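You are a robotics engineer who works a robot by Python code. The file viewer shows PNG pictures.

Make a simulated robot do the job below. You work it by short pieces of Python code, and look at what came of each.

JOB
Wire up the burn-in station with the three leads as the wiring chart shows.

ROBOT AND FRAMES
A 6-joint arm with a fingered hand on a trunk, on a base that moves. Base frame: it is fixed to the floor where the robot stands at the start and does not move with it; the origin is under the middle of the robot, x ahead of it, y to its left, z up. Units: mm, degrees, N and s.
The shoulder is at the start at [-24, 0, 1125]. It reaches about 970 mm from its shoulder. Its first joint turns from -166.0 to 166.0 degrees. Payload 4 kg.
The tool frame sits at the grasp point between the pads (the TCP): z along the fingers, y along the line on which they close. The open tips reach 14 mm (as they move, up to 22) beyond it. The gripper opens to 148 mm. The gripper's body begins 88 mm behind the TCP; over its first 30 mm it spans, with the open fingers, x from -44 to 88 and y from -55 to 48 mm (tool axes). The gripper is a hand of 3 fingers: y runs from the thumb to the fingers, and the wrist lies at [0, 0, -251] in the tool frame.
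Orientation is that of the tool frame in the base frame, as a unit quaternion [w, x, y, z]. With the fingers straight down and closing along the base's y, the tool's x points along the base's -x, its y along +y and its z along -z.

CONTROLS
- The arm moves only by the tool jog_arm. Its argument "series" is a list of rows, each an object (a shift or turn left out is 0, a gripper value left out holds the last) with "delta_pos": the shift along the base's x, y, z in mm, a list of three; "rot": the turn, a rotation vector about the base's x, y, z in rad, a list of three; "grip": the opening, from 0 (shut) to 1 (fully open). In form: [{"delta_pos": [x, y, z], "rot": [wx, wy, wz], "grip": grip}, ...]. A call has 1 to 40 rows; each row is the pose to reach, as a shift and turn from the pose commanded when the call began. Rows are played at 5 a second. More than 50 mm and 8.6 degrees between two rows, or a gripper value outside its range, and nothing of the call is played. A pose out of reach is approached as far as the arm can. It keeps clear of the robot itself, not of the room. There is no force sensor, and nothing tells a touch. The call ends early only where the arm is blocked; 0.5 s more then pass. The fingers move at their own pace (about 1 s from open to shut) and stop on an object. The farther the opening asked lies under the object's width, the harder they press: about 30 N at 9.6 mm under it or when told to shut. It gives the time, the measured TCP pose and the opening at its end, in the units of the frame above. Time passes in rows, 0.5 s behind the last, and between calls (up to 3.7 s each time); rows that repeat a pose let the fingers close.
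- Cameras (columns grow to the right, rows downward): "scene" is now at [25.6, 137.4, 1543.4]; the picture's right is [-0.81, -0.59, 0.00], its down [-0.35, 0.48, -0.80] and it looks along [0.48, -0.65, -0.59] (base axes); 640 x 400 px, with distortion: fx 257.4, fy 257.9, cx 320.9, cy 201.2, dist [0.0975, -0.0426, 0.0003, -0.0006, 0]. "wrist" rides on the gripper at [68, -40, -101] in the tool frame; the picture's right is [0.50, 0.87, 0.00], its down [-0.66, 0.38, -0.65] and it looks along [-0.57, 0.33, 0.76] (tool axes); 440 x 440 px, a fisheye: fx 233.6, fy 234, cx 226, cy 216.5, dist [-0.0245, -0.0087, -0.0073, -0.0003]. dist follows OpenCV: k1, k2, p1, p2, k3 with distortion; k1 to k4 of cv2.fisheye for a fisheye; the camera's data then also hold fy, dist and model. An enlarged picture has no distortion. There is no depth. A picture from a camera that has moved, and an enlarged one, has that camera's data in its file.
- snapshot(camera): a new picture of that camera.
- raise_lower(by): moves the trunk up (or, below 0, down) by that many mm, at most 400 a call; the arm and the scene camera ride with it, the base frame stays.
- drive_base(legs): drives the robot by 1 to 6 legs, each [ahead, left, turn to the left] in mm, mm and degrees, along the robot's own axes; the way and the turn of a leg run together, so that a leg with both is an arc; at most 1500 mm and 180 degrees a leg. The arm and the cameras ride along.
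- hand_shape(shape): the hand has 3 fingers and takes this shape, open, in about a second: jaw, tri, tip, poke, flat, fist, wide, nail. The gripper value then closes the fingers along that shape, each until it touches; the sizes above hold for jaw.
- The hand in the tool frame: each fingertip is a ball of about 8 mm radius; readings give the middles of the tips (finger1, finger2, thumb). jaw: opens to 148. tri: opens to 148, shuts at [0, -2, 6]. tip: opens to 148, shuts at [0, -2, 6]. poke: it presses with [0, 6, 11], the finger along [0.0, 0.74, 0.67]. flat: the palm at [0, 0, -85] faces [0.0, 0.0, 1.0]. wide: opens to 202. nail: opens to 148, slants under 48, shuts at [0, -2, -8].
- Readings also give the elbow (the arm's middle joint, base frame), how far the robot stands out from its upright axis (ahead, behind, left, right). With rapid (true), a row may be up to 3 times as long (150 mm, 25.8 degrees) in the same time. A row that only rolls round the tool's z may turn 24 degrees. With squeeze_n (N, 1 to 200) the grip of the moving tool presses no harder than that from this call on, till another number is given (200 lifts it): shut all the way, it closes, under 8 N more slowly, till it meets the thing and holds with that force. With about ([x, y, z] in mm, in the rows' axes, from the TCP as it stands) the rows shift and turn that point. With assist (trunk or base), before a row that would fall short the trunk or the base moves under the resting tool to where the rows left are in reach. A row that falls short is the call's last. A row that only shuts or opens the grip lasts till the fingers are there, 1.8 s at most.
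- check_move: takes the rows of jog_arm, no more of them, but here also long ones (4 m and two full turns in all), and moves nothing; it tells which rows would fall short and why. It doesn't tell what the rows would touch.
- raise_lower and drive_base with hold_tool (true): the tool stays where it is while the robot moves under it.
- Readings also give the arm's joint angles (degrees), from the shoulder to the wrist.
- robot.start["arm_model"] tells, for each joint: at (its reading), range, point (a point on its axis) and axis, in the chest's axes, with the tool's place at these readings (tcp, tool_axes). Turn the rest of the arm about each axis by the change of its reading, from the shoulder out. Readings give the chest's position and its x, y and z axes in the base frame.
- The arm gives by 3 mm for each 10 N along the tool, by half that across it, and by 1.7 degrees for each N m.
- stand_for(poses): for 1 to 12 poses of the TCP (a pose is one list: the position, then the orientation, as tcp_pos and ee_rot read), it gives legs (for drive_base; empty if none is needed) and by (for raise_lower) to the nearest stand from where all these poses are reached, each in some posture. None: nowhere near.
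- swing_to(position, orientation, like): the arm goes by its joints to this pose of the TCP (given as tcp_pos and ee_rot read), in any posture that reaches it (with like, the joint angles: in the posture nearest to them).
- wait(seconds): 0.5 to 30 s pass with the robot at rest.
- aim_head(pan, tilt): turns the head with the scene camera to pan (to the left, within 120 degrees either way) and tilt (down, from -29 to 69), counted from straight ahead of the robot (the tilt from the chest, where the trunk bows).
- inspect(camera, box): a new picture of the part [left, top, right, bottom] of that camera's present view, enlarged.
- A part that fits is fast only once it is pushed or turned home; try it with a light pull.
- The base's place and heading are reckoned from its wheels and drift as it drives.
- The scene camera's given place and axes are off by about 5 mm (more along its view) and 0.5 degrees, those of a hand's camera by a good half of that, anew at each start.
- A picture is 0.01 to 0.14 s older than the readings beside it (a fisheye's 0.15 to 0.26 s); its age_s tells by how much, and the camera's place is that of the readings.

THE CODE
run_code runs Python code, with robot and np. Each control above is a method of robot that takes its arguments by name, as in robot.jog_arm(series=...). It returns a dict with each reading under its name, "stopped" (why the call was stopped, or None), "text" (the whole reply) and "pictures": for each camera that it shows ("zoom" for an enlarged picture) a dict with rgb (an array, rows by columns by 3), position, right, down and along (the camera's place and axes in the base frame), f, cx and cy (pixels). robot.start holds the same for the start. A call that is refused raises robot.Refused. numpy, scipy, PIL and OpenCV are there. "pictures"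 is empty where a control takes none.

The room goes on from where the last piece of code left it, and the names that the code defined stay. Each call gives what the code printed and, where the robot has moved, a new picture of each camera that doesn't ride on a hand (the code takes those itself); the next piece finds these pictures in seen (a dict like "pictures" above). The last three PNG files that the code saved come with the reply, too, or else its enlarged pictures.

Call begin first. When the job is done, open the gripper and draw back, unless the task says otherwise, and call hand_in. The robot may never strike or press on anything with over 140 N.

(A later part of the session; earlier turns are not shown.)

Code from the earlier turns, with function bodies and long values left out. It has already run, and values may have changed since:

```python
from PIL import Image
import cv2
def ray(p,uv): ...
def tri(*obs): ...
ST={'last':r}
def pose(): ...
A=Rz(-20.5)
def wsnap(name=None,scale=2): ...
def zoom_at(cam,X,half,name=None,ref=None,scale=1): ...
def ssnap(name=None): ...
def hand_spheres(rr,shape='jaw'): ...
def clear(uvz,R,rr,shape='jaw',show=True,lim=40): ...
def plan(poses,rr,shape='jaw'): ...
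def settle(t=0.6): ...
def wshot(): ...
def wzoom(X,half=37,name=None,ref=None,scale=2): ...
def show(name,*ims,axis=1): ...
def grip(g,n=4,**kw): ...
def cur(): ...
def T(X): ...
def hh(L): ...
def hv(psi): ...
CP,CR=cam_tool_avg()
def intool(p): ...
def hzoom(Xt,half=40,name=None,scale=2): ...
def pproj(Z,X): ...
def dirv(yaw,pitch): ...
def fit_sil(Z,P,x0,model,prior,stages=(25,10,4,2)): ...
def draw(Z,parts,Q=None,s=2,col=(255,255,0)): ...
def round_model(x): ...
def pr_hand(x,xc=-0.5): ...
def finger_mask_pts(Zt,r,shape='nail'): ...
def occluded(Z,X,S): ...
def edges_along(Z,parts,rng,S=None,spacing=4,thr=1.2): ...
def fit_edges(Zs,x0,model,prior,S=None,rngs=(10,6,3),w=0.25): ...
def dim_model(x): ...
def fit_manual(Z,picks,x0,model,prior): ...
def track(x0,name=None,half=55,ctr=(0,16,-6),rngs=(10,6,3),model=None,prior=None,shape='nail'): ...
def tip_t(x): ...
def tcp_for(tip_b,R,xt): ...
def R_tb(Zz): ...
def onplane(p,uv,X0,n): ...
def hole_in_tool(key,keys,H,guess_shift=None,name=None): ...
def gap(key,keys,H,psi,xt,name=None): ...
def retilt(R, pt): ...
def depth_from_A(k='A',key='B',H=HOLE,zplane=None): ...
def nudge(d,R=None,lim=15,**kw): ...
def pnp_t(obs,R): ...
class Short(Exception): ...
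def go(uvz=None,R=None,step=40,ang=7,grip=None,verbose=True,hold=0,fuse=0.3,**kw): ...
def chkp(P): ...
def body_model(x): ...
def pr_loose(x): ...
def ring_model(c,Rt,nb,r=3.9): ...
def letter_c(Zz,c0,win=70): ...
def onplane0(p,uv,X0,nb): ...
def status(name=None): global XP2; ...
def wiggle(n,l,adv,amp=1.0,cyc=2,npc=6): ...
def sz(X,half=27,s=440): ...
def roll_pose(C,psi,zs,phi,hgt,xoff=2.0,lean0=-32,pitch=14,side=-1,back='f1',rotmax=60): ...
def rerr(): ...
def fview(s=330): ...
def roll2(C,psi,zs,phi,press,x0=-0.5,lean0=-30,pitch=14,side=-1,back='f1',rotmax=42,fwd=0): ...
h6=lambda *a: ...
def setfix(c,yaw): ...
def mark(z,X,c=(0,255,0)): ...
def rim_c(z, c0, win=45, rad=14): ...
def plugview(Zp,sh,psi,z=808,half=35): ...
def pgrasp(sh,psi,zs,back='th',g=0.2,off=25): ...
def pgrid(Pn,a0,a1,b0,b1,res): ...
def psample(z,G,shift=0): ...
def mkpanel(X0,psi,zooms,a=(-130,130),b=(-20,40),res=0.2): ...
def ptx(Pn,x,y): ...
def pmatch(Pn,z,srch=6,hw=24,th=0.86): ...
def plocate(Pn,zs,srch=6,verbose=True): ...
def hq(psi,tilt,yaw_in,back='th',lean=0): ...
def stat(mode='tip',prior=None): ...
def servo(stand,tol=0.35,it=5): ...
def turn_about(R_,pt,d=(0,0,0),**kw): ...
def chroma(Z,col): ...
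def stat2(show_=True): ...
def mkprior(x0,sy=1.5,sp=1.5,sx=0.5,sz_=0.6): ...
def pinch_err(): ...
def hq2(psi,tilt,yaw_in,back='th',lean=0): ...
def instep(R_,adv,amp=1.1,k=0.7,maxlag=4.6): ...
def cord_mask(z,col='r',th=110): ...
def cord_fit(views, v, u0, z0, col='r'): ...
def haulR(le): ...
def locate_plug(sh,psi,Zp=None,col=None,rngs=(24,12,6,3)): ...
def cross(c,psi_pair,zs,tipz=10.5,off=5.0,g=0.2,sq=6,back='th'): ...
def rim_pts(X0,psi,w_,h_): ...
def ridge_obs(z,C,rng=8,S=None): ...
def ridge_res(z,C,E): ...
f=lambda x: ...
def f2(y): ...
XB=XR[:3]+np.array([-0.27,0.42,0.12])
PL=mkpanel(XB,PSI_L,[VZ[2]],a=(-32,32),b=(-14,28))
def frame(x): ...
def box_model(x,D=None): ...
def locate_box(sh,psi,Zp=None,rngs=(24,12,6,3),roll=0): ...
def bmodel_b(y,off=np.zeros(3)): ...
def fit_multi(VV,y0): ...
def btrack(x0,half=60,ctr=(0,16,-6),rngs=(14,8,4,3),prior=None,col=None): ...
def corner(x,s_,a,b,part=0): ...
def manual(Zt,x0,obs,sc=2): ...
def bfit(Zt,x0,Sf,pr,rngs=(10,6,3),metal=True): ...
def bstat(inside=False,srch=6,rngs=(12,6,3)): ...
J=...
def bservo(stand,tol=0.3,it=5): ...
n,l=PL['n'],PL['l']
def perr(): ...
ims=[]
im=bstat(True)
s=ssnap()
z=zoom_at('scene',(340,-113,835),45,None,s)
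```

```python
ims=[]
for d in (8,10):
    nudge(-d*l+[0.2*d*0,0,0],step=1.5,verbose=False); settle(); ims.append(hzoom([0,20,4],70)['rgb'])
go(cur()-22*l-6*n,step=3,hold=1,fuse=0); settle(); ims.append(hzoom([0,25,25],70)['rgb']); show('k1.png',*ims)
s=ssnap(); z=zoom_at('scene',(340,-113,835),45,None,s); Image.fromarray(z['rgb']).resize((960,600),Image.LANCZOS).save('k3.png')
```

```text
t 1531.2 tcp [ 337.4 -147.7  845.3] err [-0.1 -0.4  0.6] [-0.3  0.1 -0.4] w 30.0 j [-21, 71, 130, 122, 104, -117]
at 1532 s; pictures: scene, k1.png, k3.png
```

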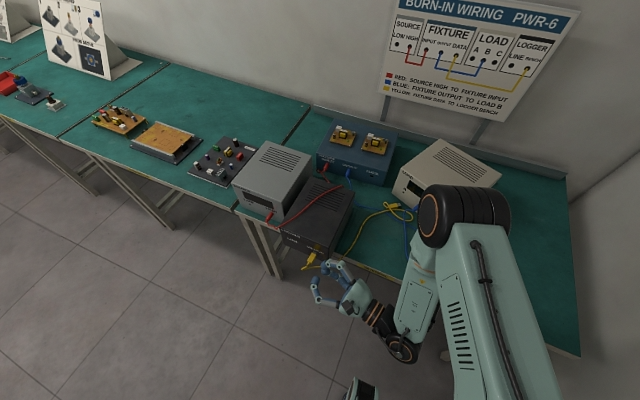

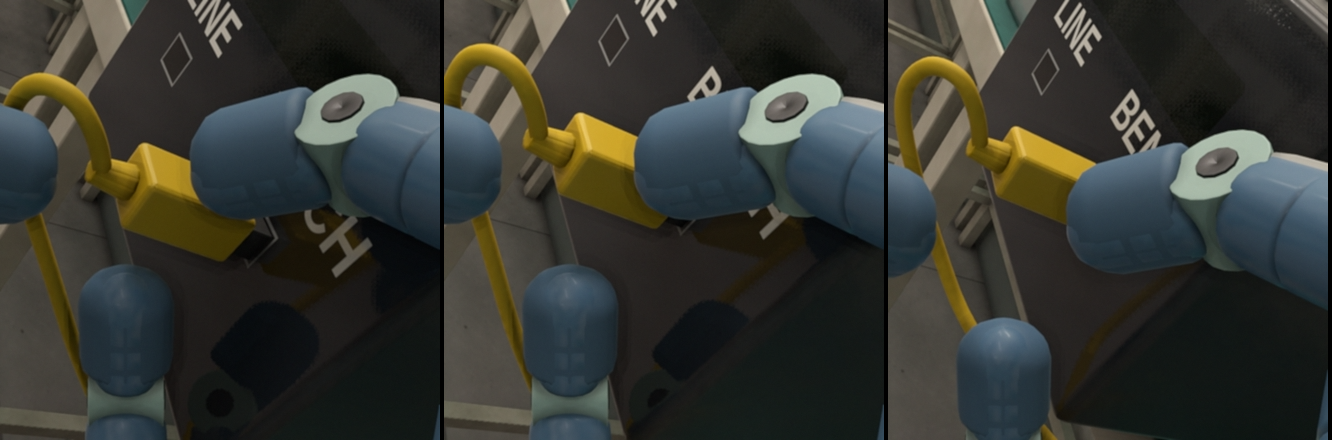

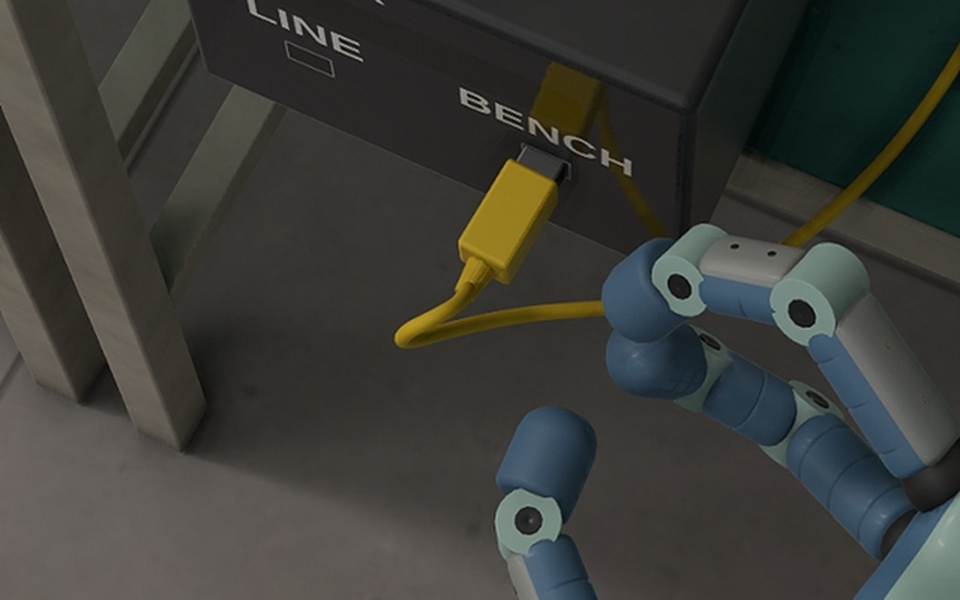

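```python
ZA=hzoom([0,25,25],70); ZS=z
P=[((325,-160,875),hq2(0,10,90,'th',90)),((315,-170,915),hq2(0,5,90,'th',60)),((325,-170,940),hq2(0,5,90,'th',25)),((330,-130,940),hq2(0,5,90,'th',0)),((335,-114,900),hq2(0,8,90,'th',0)),((341,-114,838),hq2(0,8,90,'th',0))]
plan(P,22,'nail')
```

```text
[ 325. -160.  875.] [ -18.4   65.3    0.   134.9  116.7  100.8 -115.6] True
   clear {'logger': (13.1, 'f2.1')}
[ 315. -170.  915.] [ -23.2   32.6    0.   147.7  123.7   61.4 -101.9] False
   clear {'logger': (30.0, 'f2.1')}
[ 325. -170.  940.] [-41.9  12.8   0.  137.4  70.7  10.5 -26.4] False
   clear {}
[ 330. -130.  940.] [-56.1  22.4   0.  115.6 -18.   36.1  70.4] True
   clear {}
[ 335. -114.  900.] [-57.4  28.4   0.  114.7 -26.3  31.   79.7] True
   clear {'logger': (11.1, 'f2.1')}
[ 341. -114.  838.] [-55.9  36.5   0.  113.9 -33.   24.3  85.9] True
   clear {'logger': (-0.3, 'f1.0')}
at 1532 s; pictures: 2251_zoom.png
```

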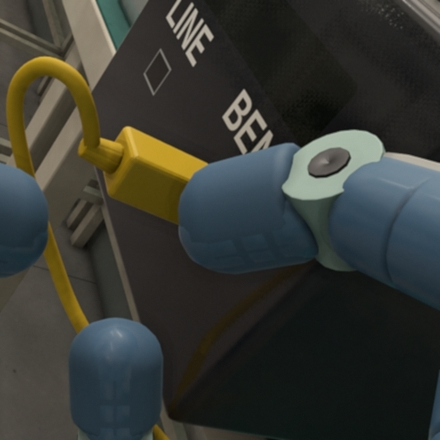

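```python
P=[((325,-160,875),hq2(0,10,90,'th',90)),((322,-150,920),hq2(0,5,90,'th',90)),((325,-90,935),hq2(0,0,90,'th',60)),((330,-90,945),hq2(0,-3,90,'th',25)),((330,-114,940),hq2(0,0,90,'th',0)),((333,-114,895),hq2(0,8,90,'th',0))]
plan(P,22,'nail')
```

```text
[ 325. -160.  875.] [ -18.4   65.3    0.   134.9  116.7  100.8 -115.6] True
   clear {'logger': (13.1, 'f2.1')}
[ 322. -150.  920.] [ -18.9   56.3    0.   137.6  113.4   96.3 -110.4] True
   clear {'logger': (24.9, 'f2.1')}
[325. -90. 935.] [-33.8  30.5   0.  137.2 121.9  53.2 -86.8] True
   clear {'logger': (10.2, 'f2.0')}
[330. -90. 945.] [-46.6  20.6   0.  121.7  41.3  21.1   7.8] True
   clear {'logger': (10.2, 'f2.0')}
[ 330. -114.  940.] [-54.9  25.    0.  110.4  -9.7  40.6  62.4] True
   clear {'logger': (30.4, 'f2.1')}
[ 333. -114.  895.] [-57.6  28.9   0.  115.  -26.9  30.3  80.6] True
   clear {'logger': (11.5, 'f2.1')}
at 1532 s; pictures: none, as the robot has not moved
```

```python
P[2]=((322,-90,945),P[2][1]); P[3]=((328,-90,955),P[3][1])
for a,R_ in P: go(a,R_,step=10,ang=4,verbose=False)
w=wshot(); ZB=wzoom((345,-113,848),55,None,w); s=ssnap(); ZS2=zoom_at('scene',(340,-113,835),45,None,s)
show('k1.png',w['rgb'],ZB['rgb'],ZA['rgb']); Image.fromarray(ZS2['rgb']).save('k2.png'); print(ST['last']['joint angles'],cur())
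```

```text
[-57.6, 28.8, 0.0, 115.1, -26.8, 30.3, 80.3] [ 333.1 -114.   895.1]
at 1543 s; pictures: scene, k1.png, k2.png
```

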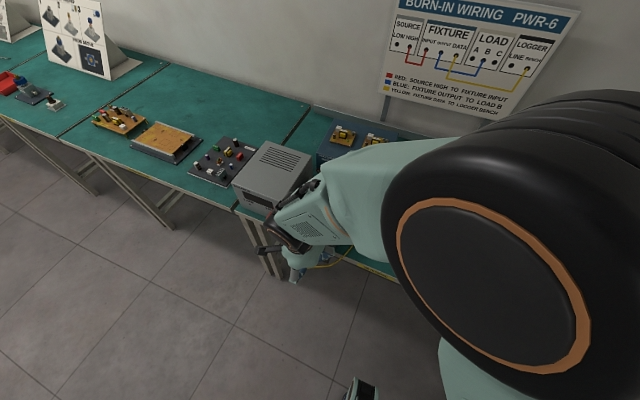

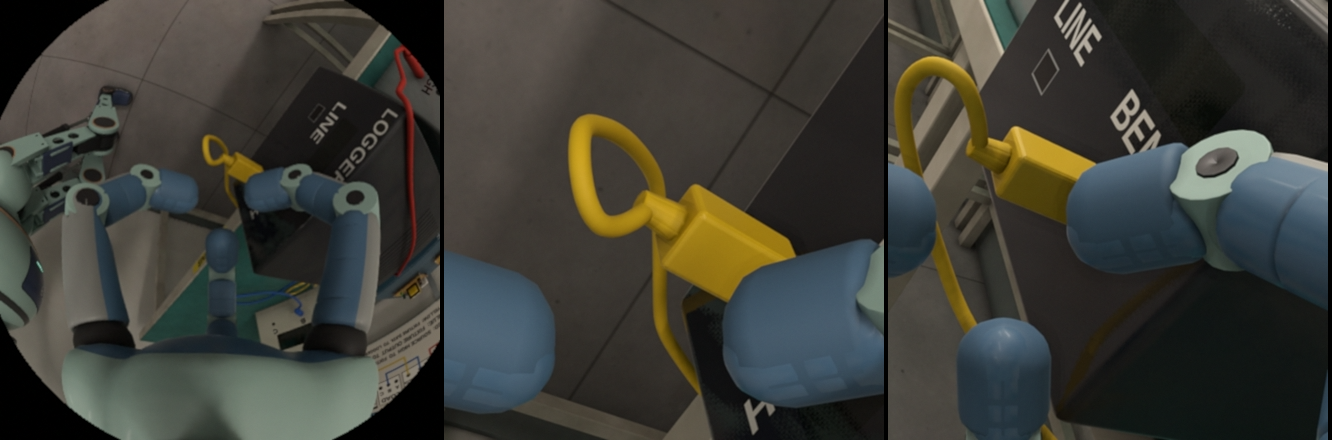

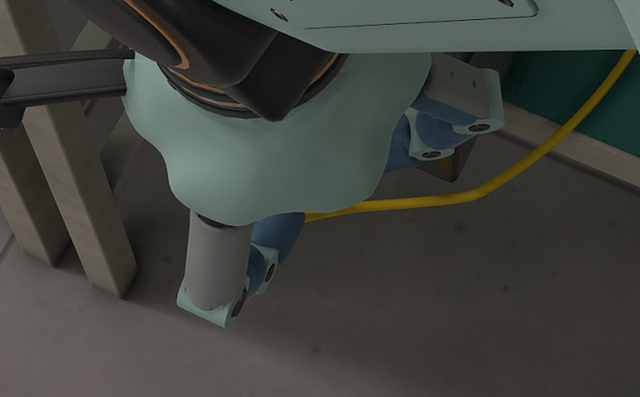

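```python
from scipy.spatial import cKDTree
cA=np.array([(985,147),(982,120),(974,92),(958,70),(937,63),(915,70),(903,97),(905,135),(915,175),(930,215),(945,265),(970,320)])-[888,0]
cB=np.array([(645,212),(625,225),(605,227),(590,212),(580,175),(578,140),(590,122),(615,130),(640,155),(657,190),(660,240),(660,310),(692,390)])-[444,0]
def dens(c,n=200):
    s_=np.r_[0,np.cumsum(np.linalg.norm(np.diff(c,axis=0),axis=1))]; t=np.linspace(0,s_[-1],n); return np.c_[np.interp(t,s_,c[:,0]),np.interp(t,s_,c[:,1])]
a_,b_=dens(cA),dens(cB); ra,rb=ray(ZA,a_),ray(ZB,b_); oa,ob=np.array(ZA['position']),np.array(ZB['position'])
nn=np.cross(ra[:,None],rb[None]); D=np.abs((nn@(ob-oa))/np.linalg.norm(nn,axis=2))
# monotone path
C=D.copy()**2
for i in range(200):
    for j in range(200):
        if i or j: C[i,j]+=min(C[i-1,j]+.05 if i else 1e9,C[i,j-1]+.05 if j else 1e9,C[i-1,j-1] if i and j else 1e9)
i=199; j=int(C[199,100:].argmin())+100; path=[]
while i or j:
    path.append((i,j)); o=[(C[i-1,j-1] if i and j else 1e9,i-1,j-1),(C[i-1,j]+.05 if i else 1e9,i-1,j),(C[i,j-1]+.05 if j else 1e9,i,j-1)]; _,i,j=min(o)
CORD=np.array([T(tri((ZA,a_[i]),(ZB,b_[j]))[0]) for i,j in path[::-1]])
for k in range(0,len(CORD),14): print(CORD[k],round(D[path[::-1][k]],1))
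Zt=intool(ZB); Rt=R_tb(ZB); cam=T(ZB['position']); sh=XB+PL['shift']-7.7*n; dT=Rt@hv(-3); x0=np.r_[Rt@(sh-cam)+CP,np.degrees(np.arctan2(dT[1],dT[0])),np.degrees(np.arcsin(dT[2])),90]
Sf=finger_mask_pts(Zt,ST['last'],'nail'); x,Es,dd,sd=bfit(Zt,x0,Sf,lambda x:np.r_[(x[:3]-x0[:3])/2,(x[3:]-x0[3:])/3],(20,10,5,3),False)
print(x,Rt.T@(x[:3]-CP)+cam,Rt.T@frame(x)[0],np.median(np.abs(dd))); Image.fromarray(draw(Zt,box_model(x),Es[0][:,:2],col=(255,0,255))).save('k1.png')
```

```text
[ 339.  -110.1  846.5] 0.1
[ 333.9 -111.3  853.3] 0.0
[ 329.2 -110.7  858. ] 0.1
[ 324.4 -107.9  859.8] 0.1
[ 320.9 -104.1  857.3] 0.2
[ 319.1 -100.7  852.9] 0.1
[320.3 -98.5 846.4] 0.9
[ 322.  -100.7  840.7] 0.7
[ 325.  -102.7  835.1] 0.2
[ 329.2 -104.5  829.6] 0.1
[ 334.  -106.7  824.6] 0.0
[ 338.7 -109.7  819.7] 0.1
[ 343.5 -112.8  814.5] 0.2
[ 348.  -116.8  810. ] 0.1
[ 353.1 -121.1  806. ] 0.2
[ 1.7 30.2 53.9 93.8  5.  91.4] [ 371.4 -112.   845.9] [ 1.  -0.1  0.1] 0.2581858079982311
at 1543 s; pictures: k1.png
```

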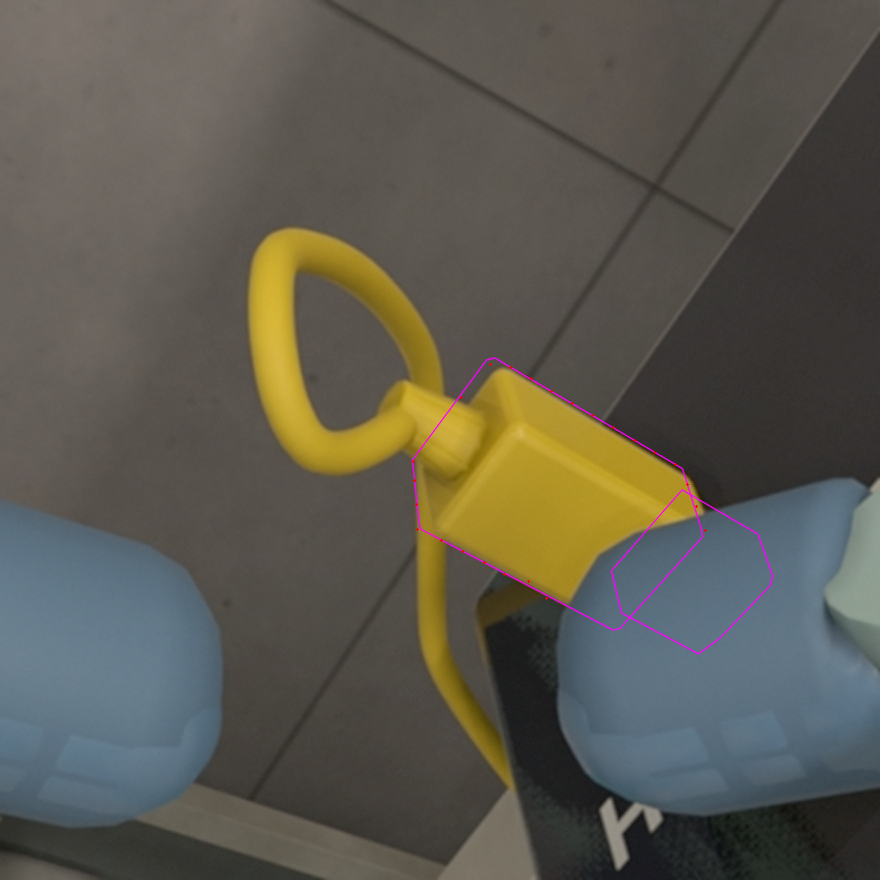

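```python
def bplug(x0,ctr=(0,25,-6),sp=2,sa=3,rngs=(14,8,4,3),half=60):
    r=settle(); Zw=hzoom(list(ctr),half); Zt=intool(Zw); Sf=finger_mask_pts(Zt,r,'nail'); x0=np.array(x0,float)
    x,Es,dd,sd=bfit(Zt,x0,Sf,lambda x:np.r_[(x[:3]-x0[:3])/sp,(x[3:]-x0[3:])/sa],rngs,False)
    Rt=R_tb(Zw); s_=Rt.T@(x[:3]-CP)+T(Zw['position']); d=Rt.T@frame(x)[0]
    print('plug x',x.round(1).tolist(),'sh',s_,'heading %.1f pitch %.1f'%(np.degrees(np.arctan2(d[1],d[0])),np.degrees(np.arcsin(d[2]))),'med %.2f'%np.median(np.abs(dd)),'tips',r['fingertips'])
    return x,s_,d,Zw,draw(Zt,box_model(x),Es[0][:,:2],col=(255,0,255))
def xguess(sh,d,roll):
    p_,Rm=pose(); Rt=Rm.T@A; dT=Rt@d; return np.r_[Rt@(sh-T(p_)),np.degrees(np.arctan2(dT[1],dT[0])),np.degrees(np.arcsin(dT[2])),roll]
shP=np.array([370.8,-113.3,845.3]); dP=dirv(-3.5,2.5)
RG=hq2(-1.5,10.5,90,'th',0); TG=shP-19.5*dP-(A.T@RG)@np.array([0,7.3,-8.2]); print(TG); clear(TG-PL['shift'],RG,22,'nail')
a=TG-16*dP; S_,N_=hand_spheres(22.5,'nail')
for dz in (30,20,10,0):
    X=a+[0,0,dz]+S_[:,:3]@(A.T@RG).T; dd_=np.linalg.norm(X[:,None]-CORD[None],axis=2)-S_[:,3:4]-2.3; i=np.unravel_index(dd_.argmin(),dd_.shape); print(dz,dd_.min().round(1),N_[i[0]],CORD[i[1]])
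go(a+[0,0,38],RG,step=8,ang=2,hold=1); x,s_,d,Zw,im=bplug(xguess(shP,dP,90),ctr=(0,35,25)); Image.fromarray(im).save('k1.png')
```

```text
[ 345.7 -112.   835.1]
{'logger': (1.7, 'f1.0')}
30 7.6 th.2 [ 321.3 -104.5  857.9]
20 4.4 th.2 [ 320.4 -103.4  856.4]
10 5.1 th.2 [ 318.9 -100.3  852. ]
0 6.8 f1.2 [ 338.8 -109.9  846.9]
t 1543.5 tcp [ 329.5 -110.7  872.5] err [-0.2  0.2  0.1] [-0. -0.  0.] w 30.0 j [-59, 32, 116, -36, 28, 92]
plug x [-1.0, 33.9, 34.5, 90.9, 7.7, 91.1] sh [ 368.9 -112.4  845.1] heading -2.3 pitch 2.9 med 0.46 tips [[19.9, 10.8, -7.8], [-19.5, 11.6, -8.2], [0.1, -23.4, -8.5]]
at 1544 s; pictures: scene, k1.png
```

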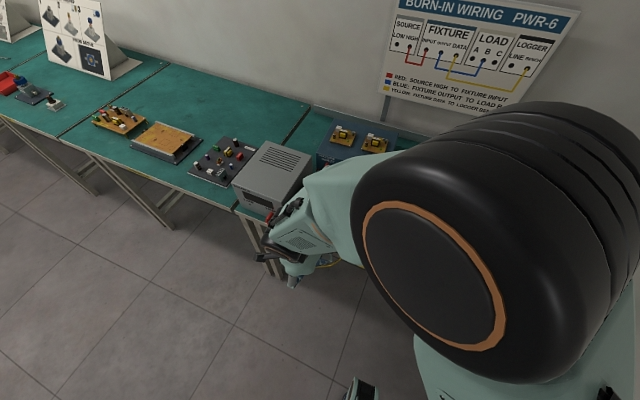

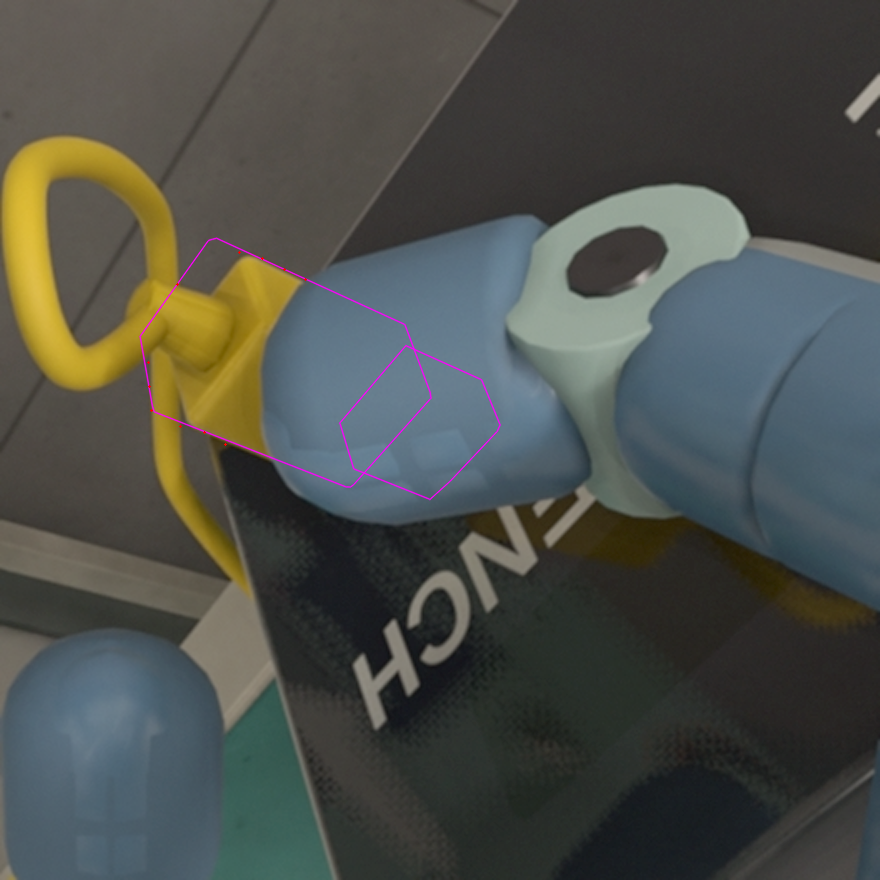

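```python
go(a+[1,0,18],RG,step=4,hold=1,fuse=0); ims=[]; Z1=hzoom([0,25,5],70); 
go(a+[1,0,0],RG,step=3,hold=1,fuse=0); x,s_,d,Zw,im=bplug(xguess(shP+[1,0,0],dP,90),ctr=(0,25,-6),half=70); Image.fromarray(im).save('k1.png'); Image.fromarray(Z1['rgb']).save('k2.png')
```

```text
t 1545.8 tcp [ 330.1 -111.4  851.8] err [-0.6 -0.4 -0.6] [ 0.1 -0.1 -0.4] w 30.0 j [-59, 34, 116, -39, 26, 96]
t 1547.3 tcp [ 330.1 -111.4  834.2] err [-0.6 -0.4 -0.2] [ 0.2  0.  -0.3] w 30.0 j [-58, 37, 116, -42, 24, 99]
plug x [1.3, 41.7, -5.7, 92.7, 8.6, 89.1] sh [ 370.5 -110.7  847.7] heading -4.5 pitch 1.8 med 0.24 tips [[19.9, 10.8, -7.8], [-19.5, 11.6, -8.2], [0.1, -23.4, -8.5]]
at 1548 s; pictures: scene, k1.png, k2.png
```

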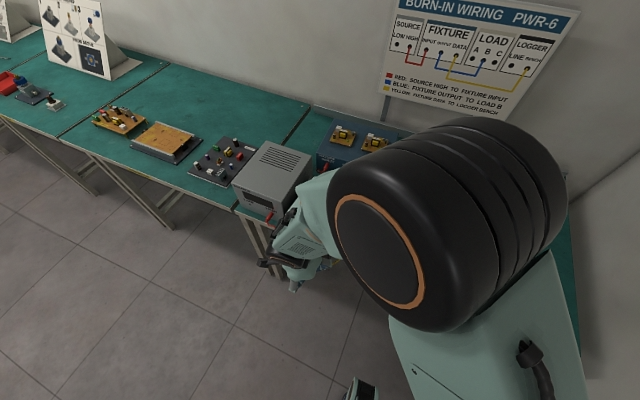

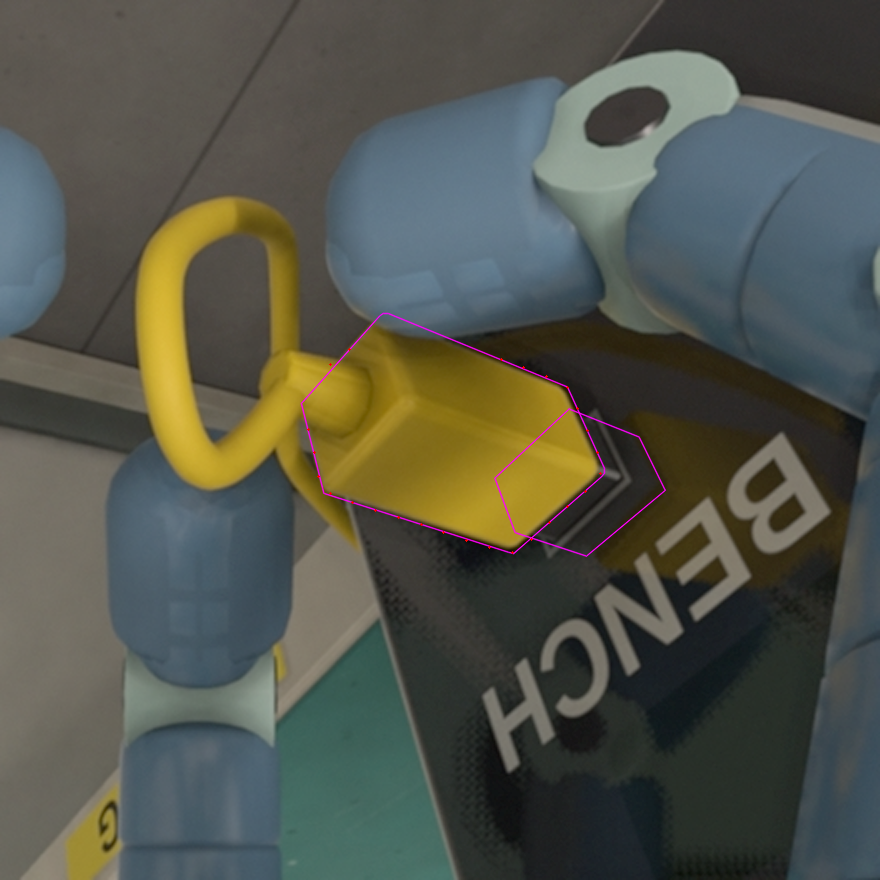

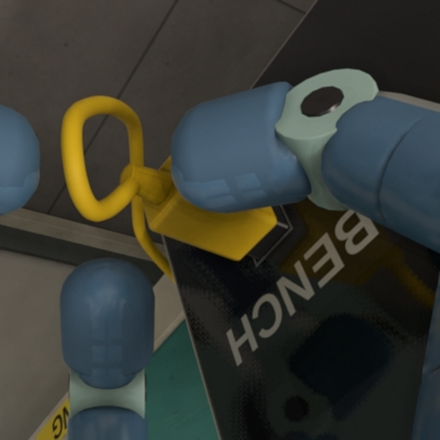

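```python
def bhold(x0,ctr=(0,25,-6),half=70,rngs=(10,6,3)):
    Pn=J['Pn']; n,l=Pn['n'],Pn['l']; r=settle(); Zw=hzoom(list(ctr),half); Zt=intool(Zw); Sf=finger_mask_pts(Zt,r,'nail'); x0=np.array(x0,float)
    Rt,t=plocate(Pn,[Zw],6); Ht=Rt@J['hole']+t
    def pr(x):
        d=frame(x)[0]; a=(Ht-x[:3])-((Ht-x[:3])@d)*d; return np.r_[a/0.25,(x[3:]-x0[3:])/3]
    x,Es,dd,sd=bfit(Zt,x0,Sf,pr,rngs,False); d=Rt.T@frame(x)[0]; vs=Rt.T@(Ht-x[:3])
    print('plug x',x.round(1).tolist(),'hole-sh',vs,'heading %.1f pitch %.1f'%(np.degrees(np.arctan2(d[1],d[0])),np.degrees(np.arcsin(d[2]))),'med %.2f'%np.median(np.abs(dd)),'tips',r['fingertips'])
    im=draw(Zt,box_model(x),Es[0][:,:2],col=(255,0,255)); uv=pproj(Zt,(rim_pts(J['hole'],Pn['psi'],13.7,9.9)@Rt.T+t)); cv2.polylines(im,[np.round(((uv+0.5)*2-0.5)*8).astype(np.int32)],True,(0,255,0),1,cv2.LINE_AA,3)
    return x,Rt,im
x,Rt,im=bhold(x); Image.fromarray(im).save('k1.png')
def to_grasp(x,Rt,back=19.5): return Rt.T@(x[:3]-back*frame(x)[0]-np.array([0,7.3,-8.2]))
print(to_grasp(x,Rt))
```

```text
panel: n=8 span -22..17 rms 0.07 shift [ 6.3 -0.  -0.3]
plug x [-0.5, 44.1, -2.8, 90.7, 9.3, 89.5] hole-sh [ 5.  -0.3 -0. ] heading -2.5 pitch 1.1 med 0.73 tips [[19.9, 10.8, -7.8], [-19.5, 11.6, -8.2], [0.1, -23.4, -8.5]]
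[17.7 -0.9  1. ]
at 1549 s; pictures: scene, k1.png
```

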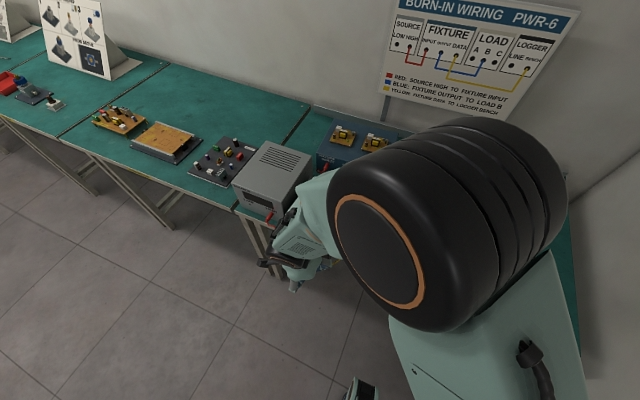

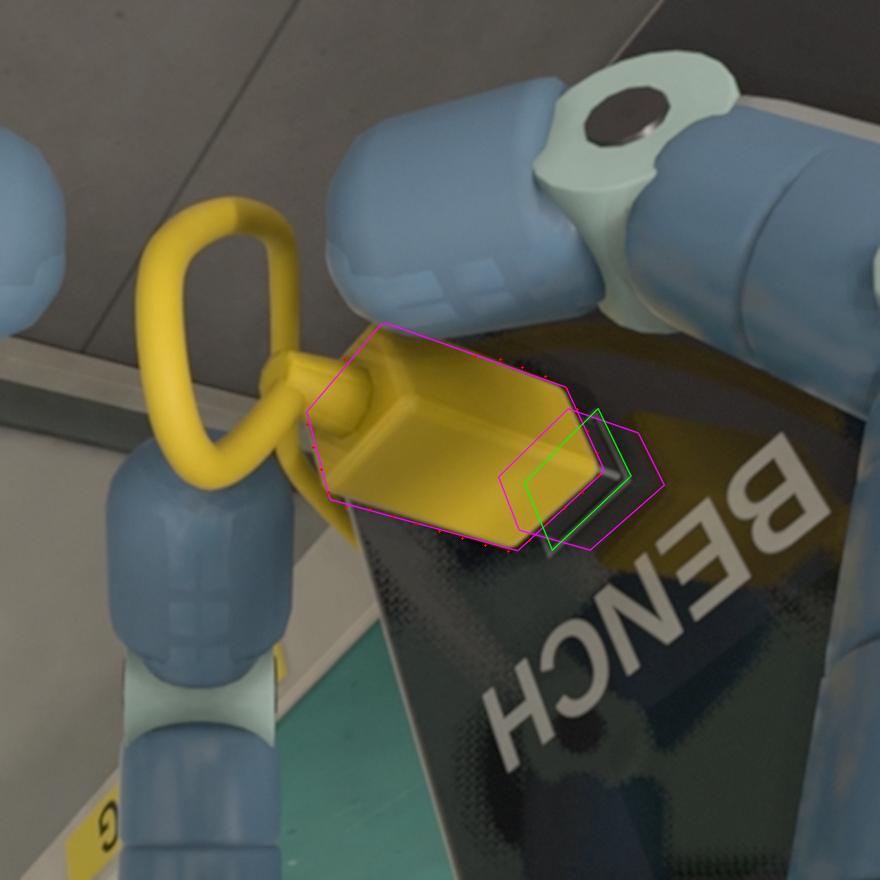

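```python
dv=to_grasp(x,Rt,21.0); print(dv); clear(cur()+dv-PL['shift'],RG,22,'nail')
nudge(dv/2,verbose=False); nudge(dv/2); x2=x.copy(); x2[:3]-=Rt@dv; x,Rt,im=bhold(x2); ims=[cv2.resize(im,(440,440))]; dv=to_grasp(x,Rt,21.0); print(dv)
if np.linalg.norm(dv)>0.8: nudge(dv*0.8)
grip(0.14,4); x,Rt,im=bhold(x); ims.append(cv2.resize(im,(440,440))); print(to_grasp(x,Rt,21.0)); show('k1.png',*ims)
```

```text
[16.2 -0.8  1. ]
{'logger': (0.9, 'f1.0')}
t 1551.7 tcp [ 346.9 -111.7  835.4] err [0.  0.1 0.1] [ 0.1 -0.1 -0.3] w 30.0 j [-57, 37, 114, -40, 24, 95]
   panel: n=8 span -22..17 rms 0.07 shift [ 5.7 -0.9 -0.8]
plug x [-1.3, 27.6, -5.5, 92.0, 9.7, 88.7] hole-sh [ 5.4 -0.4 -0.2] heading -3.7 pitch 1.0 med 0.53 tips [[19.5, 11.2, -8.7], [-19.5, 11.6, -8.2], [0.1, -23.4, -8.5]]
[-0.5 -0.6  0.8]
t 1552.8 tcp [ 346.7 -110.9  836.4] err [0.3 1.3 0.5] [-0.1 -0.3 -0.1] w 30.2 j [-57, 37, 114, -40, 24, 95]
w 19.1 [[15.9, 7.7, -9.2], [-15.2, 7.5, -9.3], [0.6, -17.4, -9.2]] tcp [ 346.8 -111.1  836.9]
   panel: n=8 span -22..17 rms 0.05 shift [ 6.6 -0.5  0. ]
plug x [-0.2, 26.6, -4.5, 92.3, 8.0, 86.6] hole-sh [ 6.1 -0.4 -0. ] heading -4.0 pitch 2.6 med 0.52 tips [[16.0, 9.1, -7.9], [-15.8, 9.3, -8.2], [0.2, -19.8, -7.7]]
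[-1.3  0.6 -1. ]
at 1555 s; pictures: scene, k1.png
```

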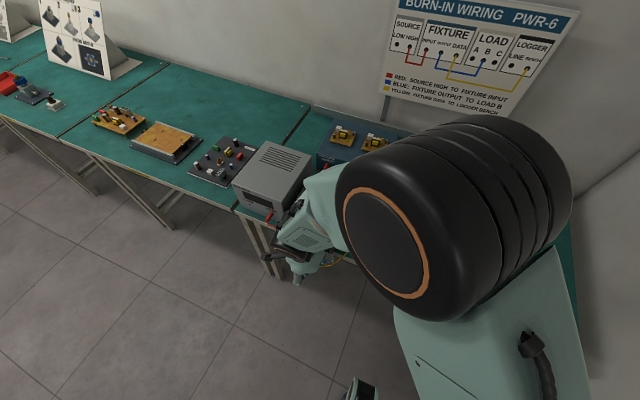

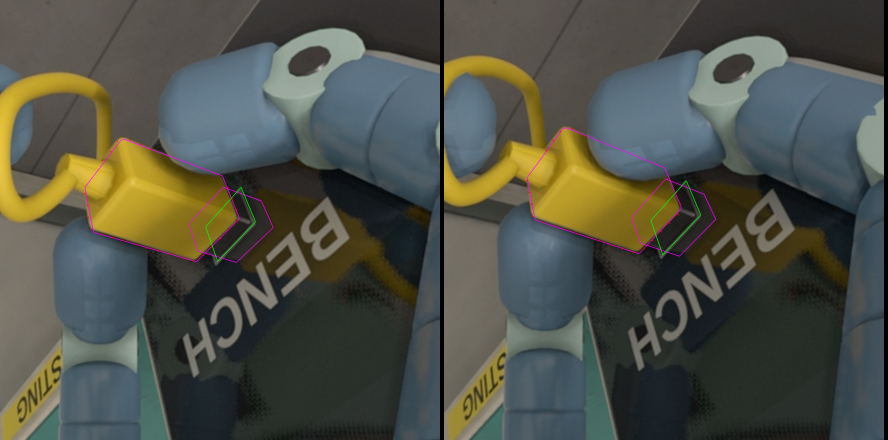

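```python
nudge([-1.2,0.3,-0.3],verbose=False); grip(0.095,4); x,Rt,im=bhold(x,ctr=(0,16,-6)); ims=[cv2.resize(im,(440,440))]
dP=Rt.T@frame(x)[0]; dP=(dP+n)/np.linalg.norm(dP+n)
nudge(-5*dP,step=1.0); settle(); ims.append(hzoom([0,16,-6],70)['rgb'])
nudge(-12*dP,step=1.5); x,Zw,im=btrack(x,ctr=(0,16,-6),half=70,prior=lambda y:np.r_[(y[:3]-x[:3])/2,(y[3:]-x[3:])/4]); ims.append(cv2.resize(im,(440,440))); show('k1.png',*ims); Image.fromarray(im).save('k2.png')
```

```text
w 14.9 [[13.8, 6.6, -7.0], [-14.7, 5.9, -8.9], [0.2, -13.8, -9.2]] tcp [ 345.  -111.5  835.8]
   panel: n=8 span -22..17 rms 0.07 shift [ 5.6 -1.4  0.2]
plug x [-0.8, 28.5, -3.8, 92.3, 8.0, 86.7] hole-sh [ 5.8 -0.3  0. ] heading -4.1 pitch 2.5 med 0.52 tips [[13.8, 7.3, -7.8], [-14.7, 5.9, -8.9], [0.2, -13.8, -9.2]]
t 1560.0 tcp [ 341.3 -113.6  835.3] err [ 1.  -1.8 -0.2] [ 0.2  0.  -0.4] w 15.2 j [-57, 37, 115, -40, 24, 96]
t 1562.7 tcp [ 328.2 -111.1  835. ] err [-0.1  0.2 -0.3] [ 0.2  0.  -0.4] w 13.9 j [-59, 37, 116, -42, 24, 99]
in hand [-0.41, 27.12, -4.68, 94.87, 5.34, 83.38] sd [0.7, 0.59, 0.87, 1.17, 1.55, 2.03] med 0.48 n 48 tips [[13.3, 9.0, -6.8], [-12.9, 7.0, -7.9], [0.3, -15.1, -7.5]]
at 1563 s; pictures: scene, k1.png, k2.png
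```

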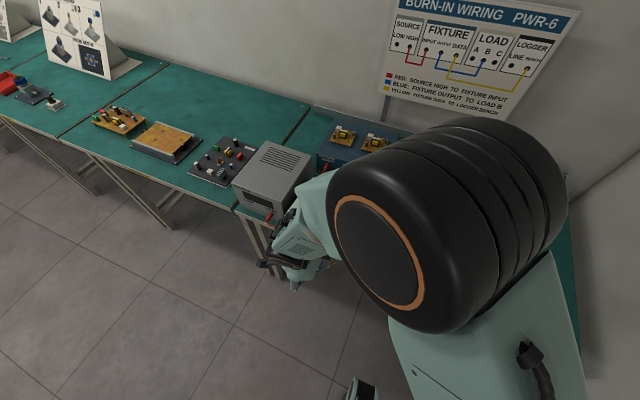

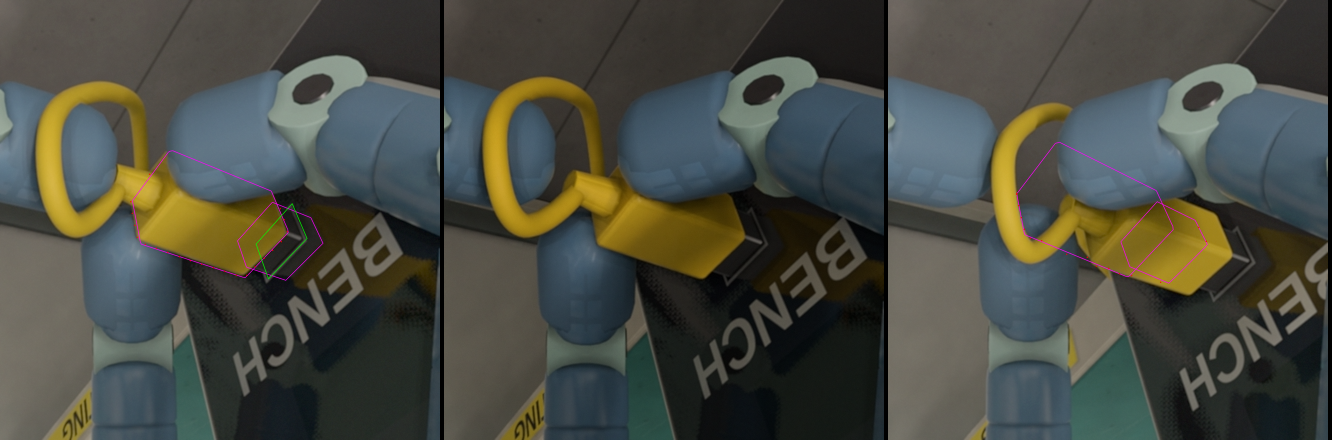

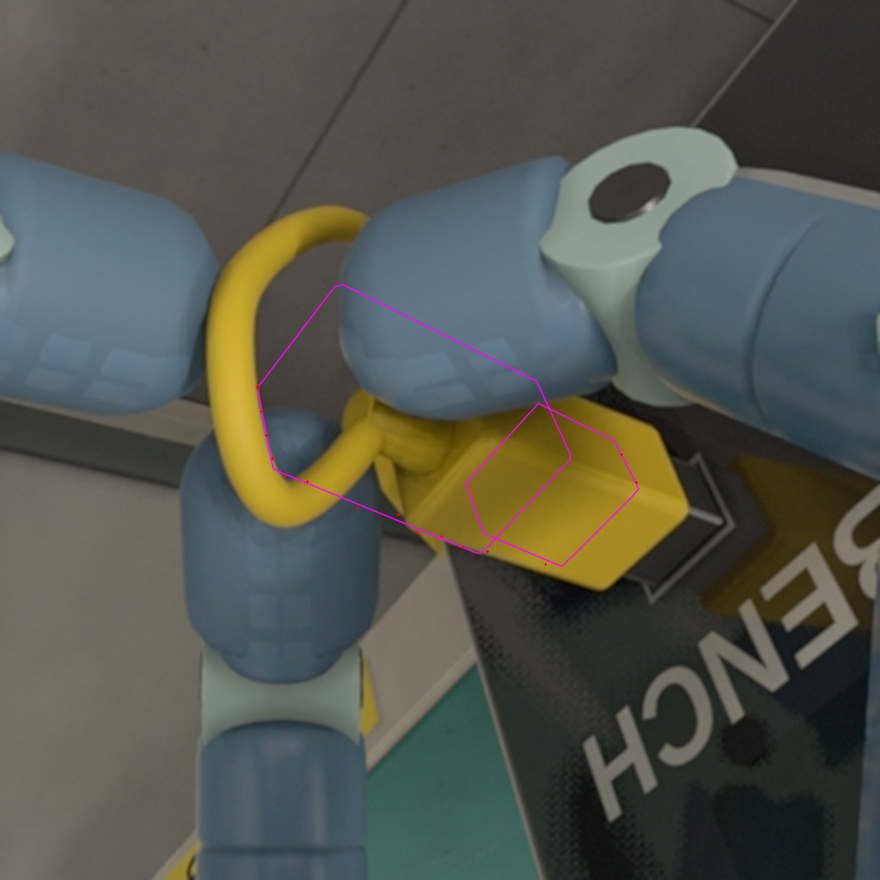

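```python
grip(0.2,4); x2=np.array([-0.8,45,-1.5,92.3,8,88.]); x,Rt,im=bhold(x2,rngs=(16,8,4,3)); ims=[cv2.resize(im,(440,440))]
dv=to_grasp(x,Rt,20.0); print(dv); clear(cur()+dv-PL['shift'],RG,22,'nail')
nudge(dv/2,verbose=False); nudge(dv/2); x2=x.copy(); x2[:3]-=Rt@dv; x,Rt,im=bhold(x2); ims+=[cv2.resize(im,(440,440))]; dv=to_grasp(x,Rt,20.0); print(dv); show('k1.png',*ims)
```

```text
w 29.6 [[20.9, 10.3, -7.9], [-20.5, 10.4, -7.6], [0.5, -22.9, -7.1]] tcp [ 328.3 -111.1  835. ]
   panel: n=8 span -22..17 rms 0.06 shift [ 6.2 -0.9 -0.3]
plug x [-0.3, 44.0, -2.7, 90.5, 8.6, 89.6] hole-sh [ 6.4 -0.4  0.1] heading -2.4 pitch 2.0 med 0.64 tips [[20.9, 10.3, -7.9], [-20.5, 10.4, -7.6], [0.5, -22.9, -7.1]]
[17.  -0.8  0.6]
{'logger': (2.4, 'f1.0')}
t 1568.4 tcp [ 346.1 -113.1  836.8] err [ 0.7 -1.   0.9] [ 0.  -0.  -0.4] w 29.6 j [-57, 37, 114, -40, 24, 95]
   panel: n=8 span -22..17 rms 0.06 shift [ 5.6 -0.8 -0.9]
plug x [-0.1, 27.0, -4.9, 91.6, 8.6, 87.6] hole-sh [ 7.  -0.4 -0.1] heading -3.4 pitch 2.0 med 0.58 tips [[20.9, 10.3, -7.9], [-20.5, 10.4, -7.6], [0.5, -22.9, -7.1]]
[ 0.   0.4 -0.3]
at 1569 s; pictures: scene, k1.png
```

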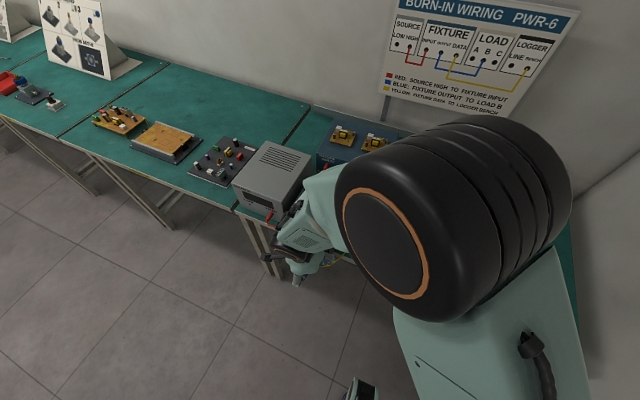

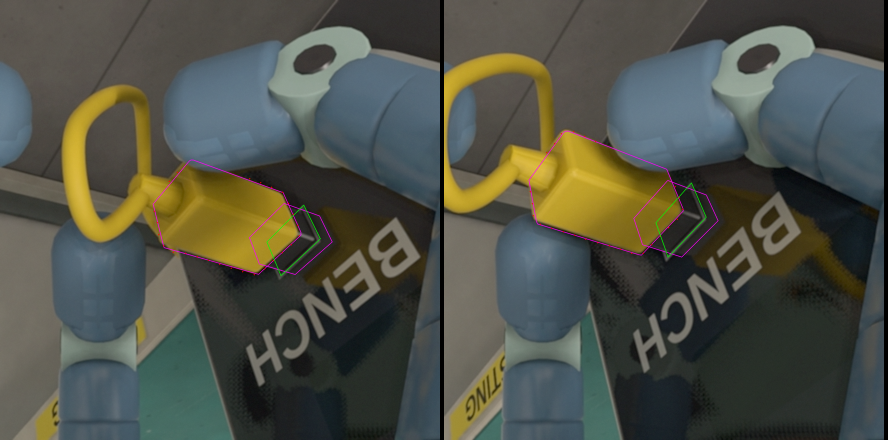

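```python
nudge([-1.0,-0.6,-0.2],verbose=False); grip(0.14,3); grip(0.095,4); x,Rt,im=bhold(x,ctr=(0,16,-6)); ims=[cv2.resize(im,(440,440))]
for i in range(2):
    wiggle(-n,l,1.5,1.4,cyc=2); x,Rt,im=bhold(x,ctr=(0,16,-6)); ims.append(cv2.resize(im,(440,440)))
    if x[1]>30: break
show('k1.png',*ims)
```

```text
w 21.2 [[15.4, 9.5, -7.8], [-15.9, 8.8, -7.3], [0.4, -19.1, -8.4]] tcp [ 344.4 -113.1  835.5]
w 15.3 [[14.0, 7.2, -8.6], [-13.9, 6.2, -8.9], [0.1, -14.8, -10.0]] tcp [ 344.2 -113.   835.8]
   panel: n=8 span -22..17 rms 0.07 shift [ 5.7 -1.2  0.2]
plug x [0.1, 28.4, -4.3, 91.3, 8.5, 88.2] hole-sh [ 6.3 -0.2 -0. ] heading -3.1 pitch 2.1 med 0.46 tips [[14.0, 7.2, -8.6], [-14.9, 6.0, -7.7], [-0.1, -14.4, -9.0]]
err [-0.1 -0.1  0.8]
   panel: n=8 span -22..17 rms 0.07 shift [6.2 0.  0.8]
plug x [-0.3, 29.3, -4.0, 90.9, 7.9, 88.3] hole-sh [ 6.7 -0.2  0.1] heading -2.7 pitch 2.6 med 0.38 tips [[14.2, 7.8, -6.8], [-13.7, 7.9, -6.6], [0.1, -14.2, -7.8]]
err [ 0.1 -0.5 -0.1]
   panel: n=8 span -22..17 rms 0.07 shift [ 5.9 -1.   0.5]
plug x [0.5, 29.5, -4.8, 90.2, 7.2, 88.7] hole-sh [ 7.7 -0.1  0.2] heading -2.1 pitch 3.3 med 0.52 tips [[14.2, 7.8, -6.8], [-13.5, 8.1, -7.8], [0.1, -14.2, -7.8]]
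at 1581 s; pictures: scene, k1.png
```

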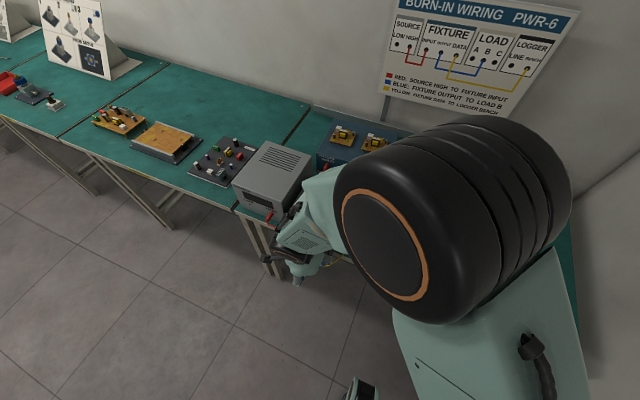

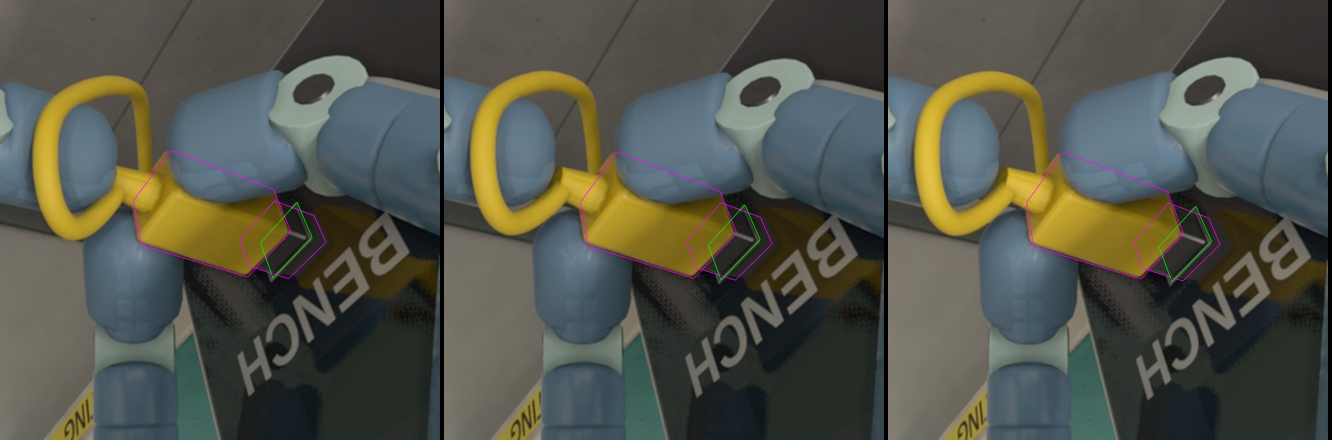

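```python
ims=[]
for i in range(3):
    wiggle(-n,l,1.6,1.1,cyc=2); x,Rt,im=bhold(x,ctr=(0,16,-6)); ims.append(cv2.resize(im,(440,440)))
    if x[1]>30.8: break
show('k1.png',*ims)
```

```text
err [ 0.8  0.  -0.3]
   panel: n=8 span -22..17 rms 0.09 shift [ 6.5 -0.9 -0.3]
plug x [0.3, 29.3, -4.7, 90.3, 7.7, 88.8] hole-sh [ 9.4 -0.2  0.2] heading -2.2 pitch 2.9 med 0.43 tips [[14.2, 6.3, -8.0], [-14.5, 6.7, -8.7], [0.1, -14.2, -7.8]]
err [-0.1  1.5  0.7]
   panel: n=8 span -22..17 rms 0.08 shift [ 6.  -1.3 -2. ]
plug x [-0.4, 29.6, -4.3, 91.3, 8.0, 88.5] hole-sh [11.4 -0.5  0.2] heading -3.2 pitch 2.4 med 0.74 tips [[13.7, 8.7, -8.1], [-13.6, 7.7, -8.9], [0.1, -14.2, -7.8]]
err [-0.3  0.4  1.6]
   panel: n=8 span -22..17 rms 0.10 shift [ 6.4 -1.6 -0.5]
plug x [-0.2, 30.0, -3.8, 89.9, 8.5, 88.1] hole-sh [13.2 -0.3  0.2] heading -1.8 pitch 2.0 med 0.88 tips [[13.7, 8.7, -8.1], [-13.6, 7.7, -8.9], [0.1, -14.2, -7.8]]
at 1592 s; pictures: scene, k1.png
```

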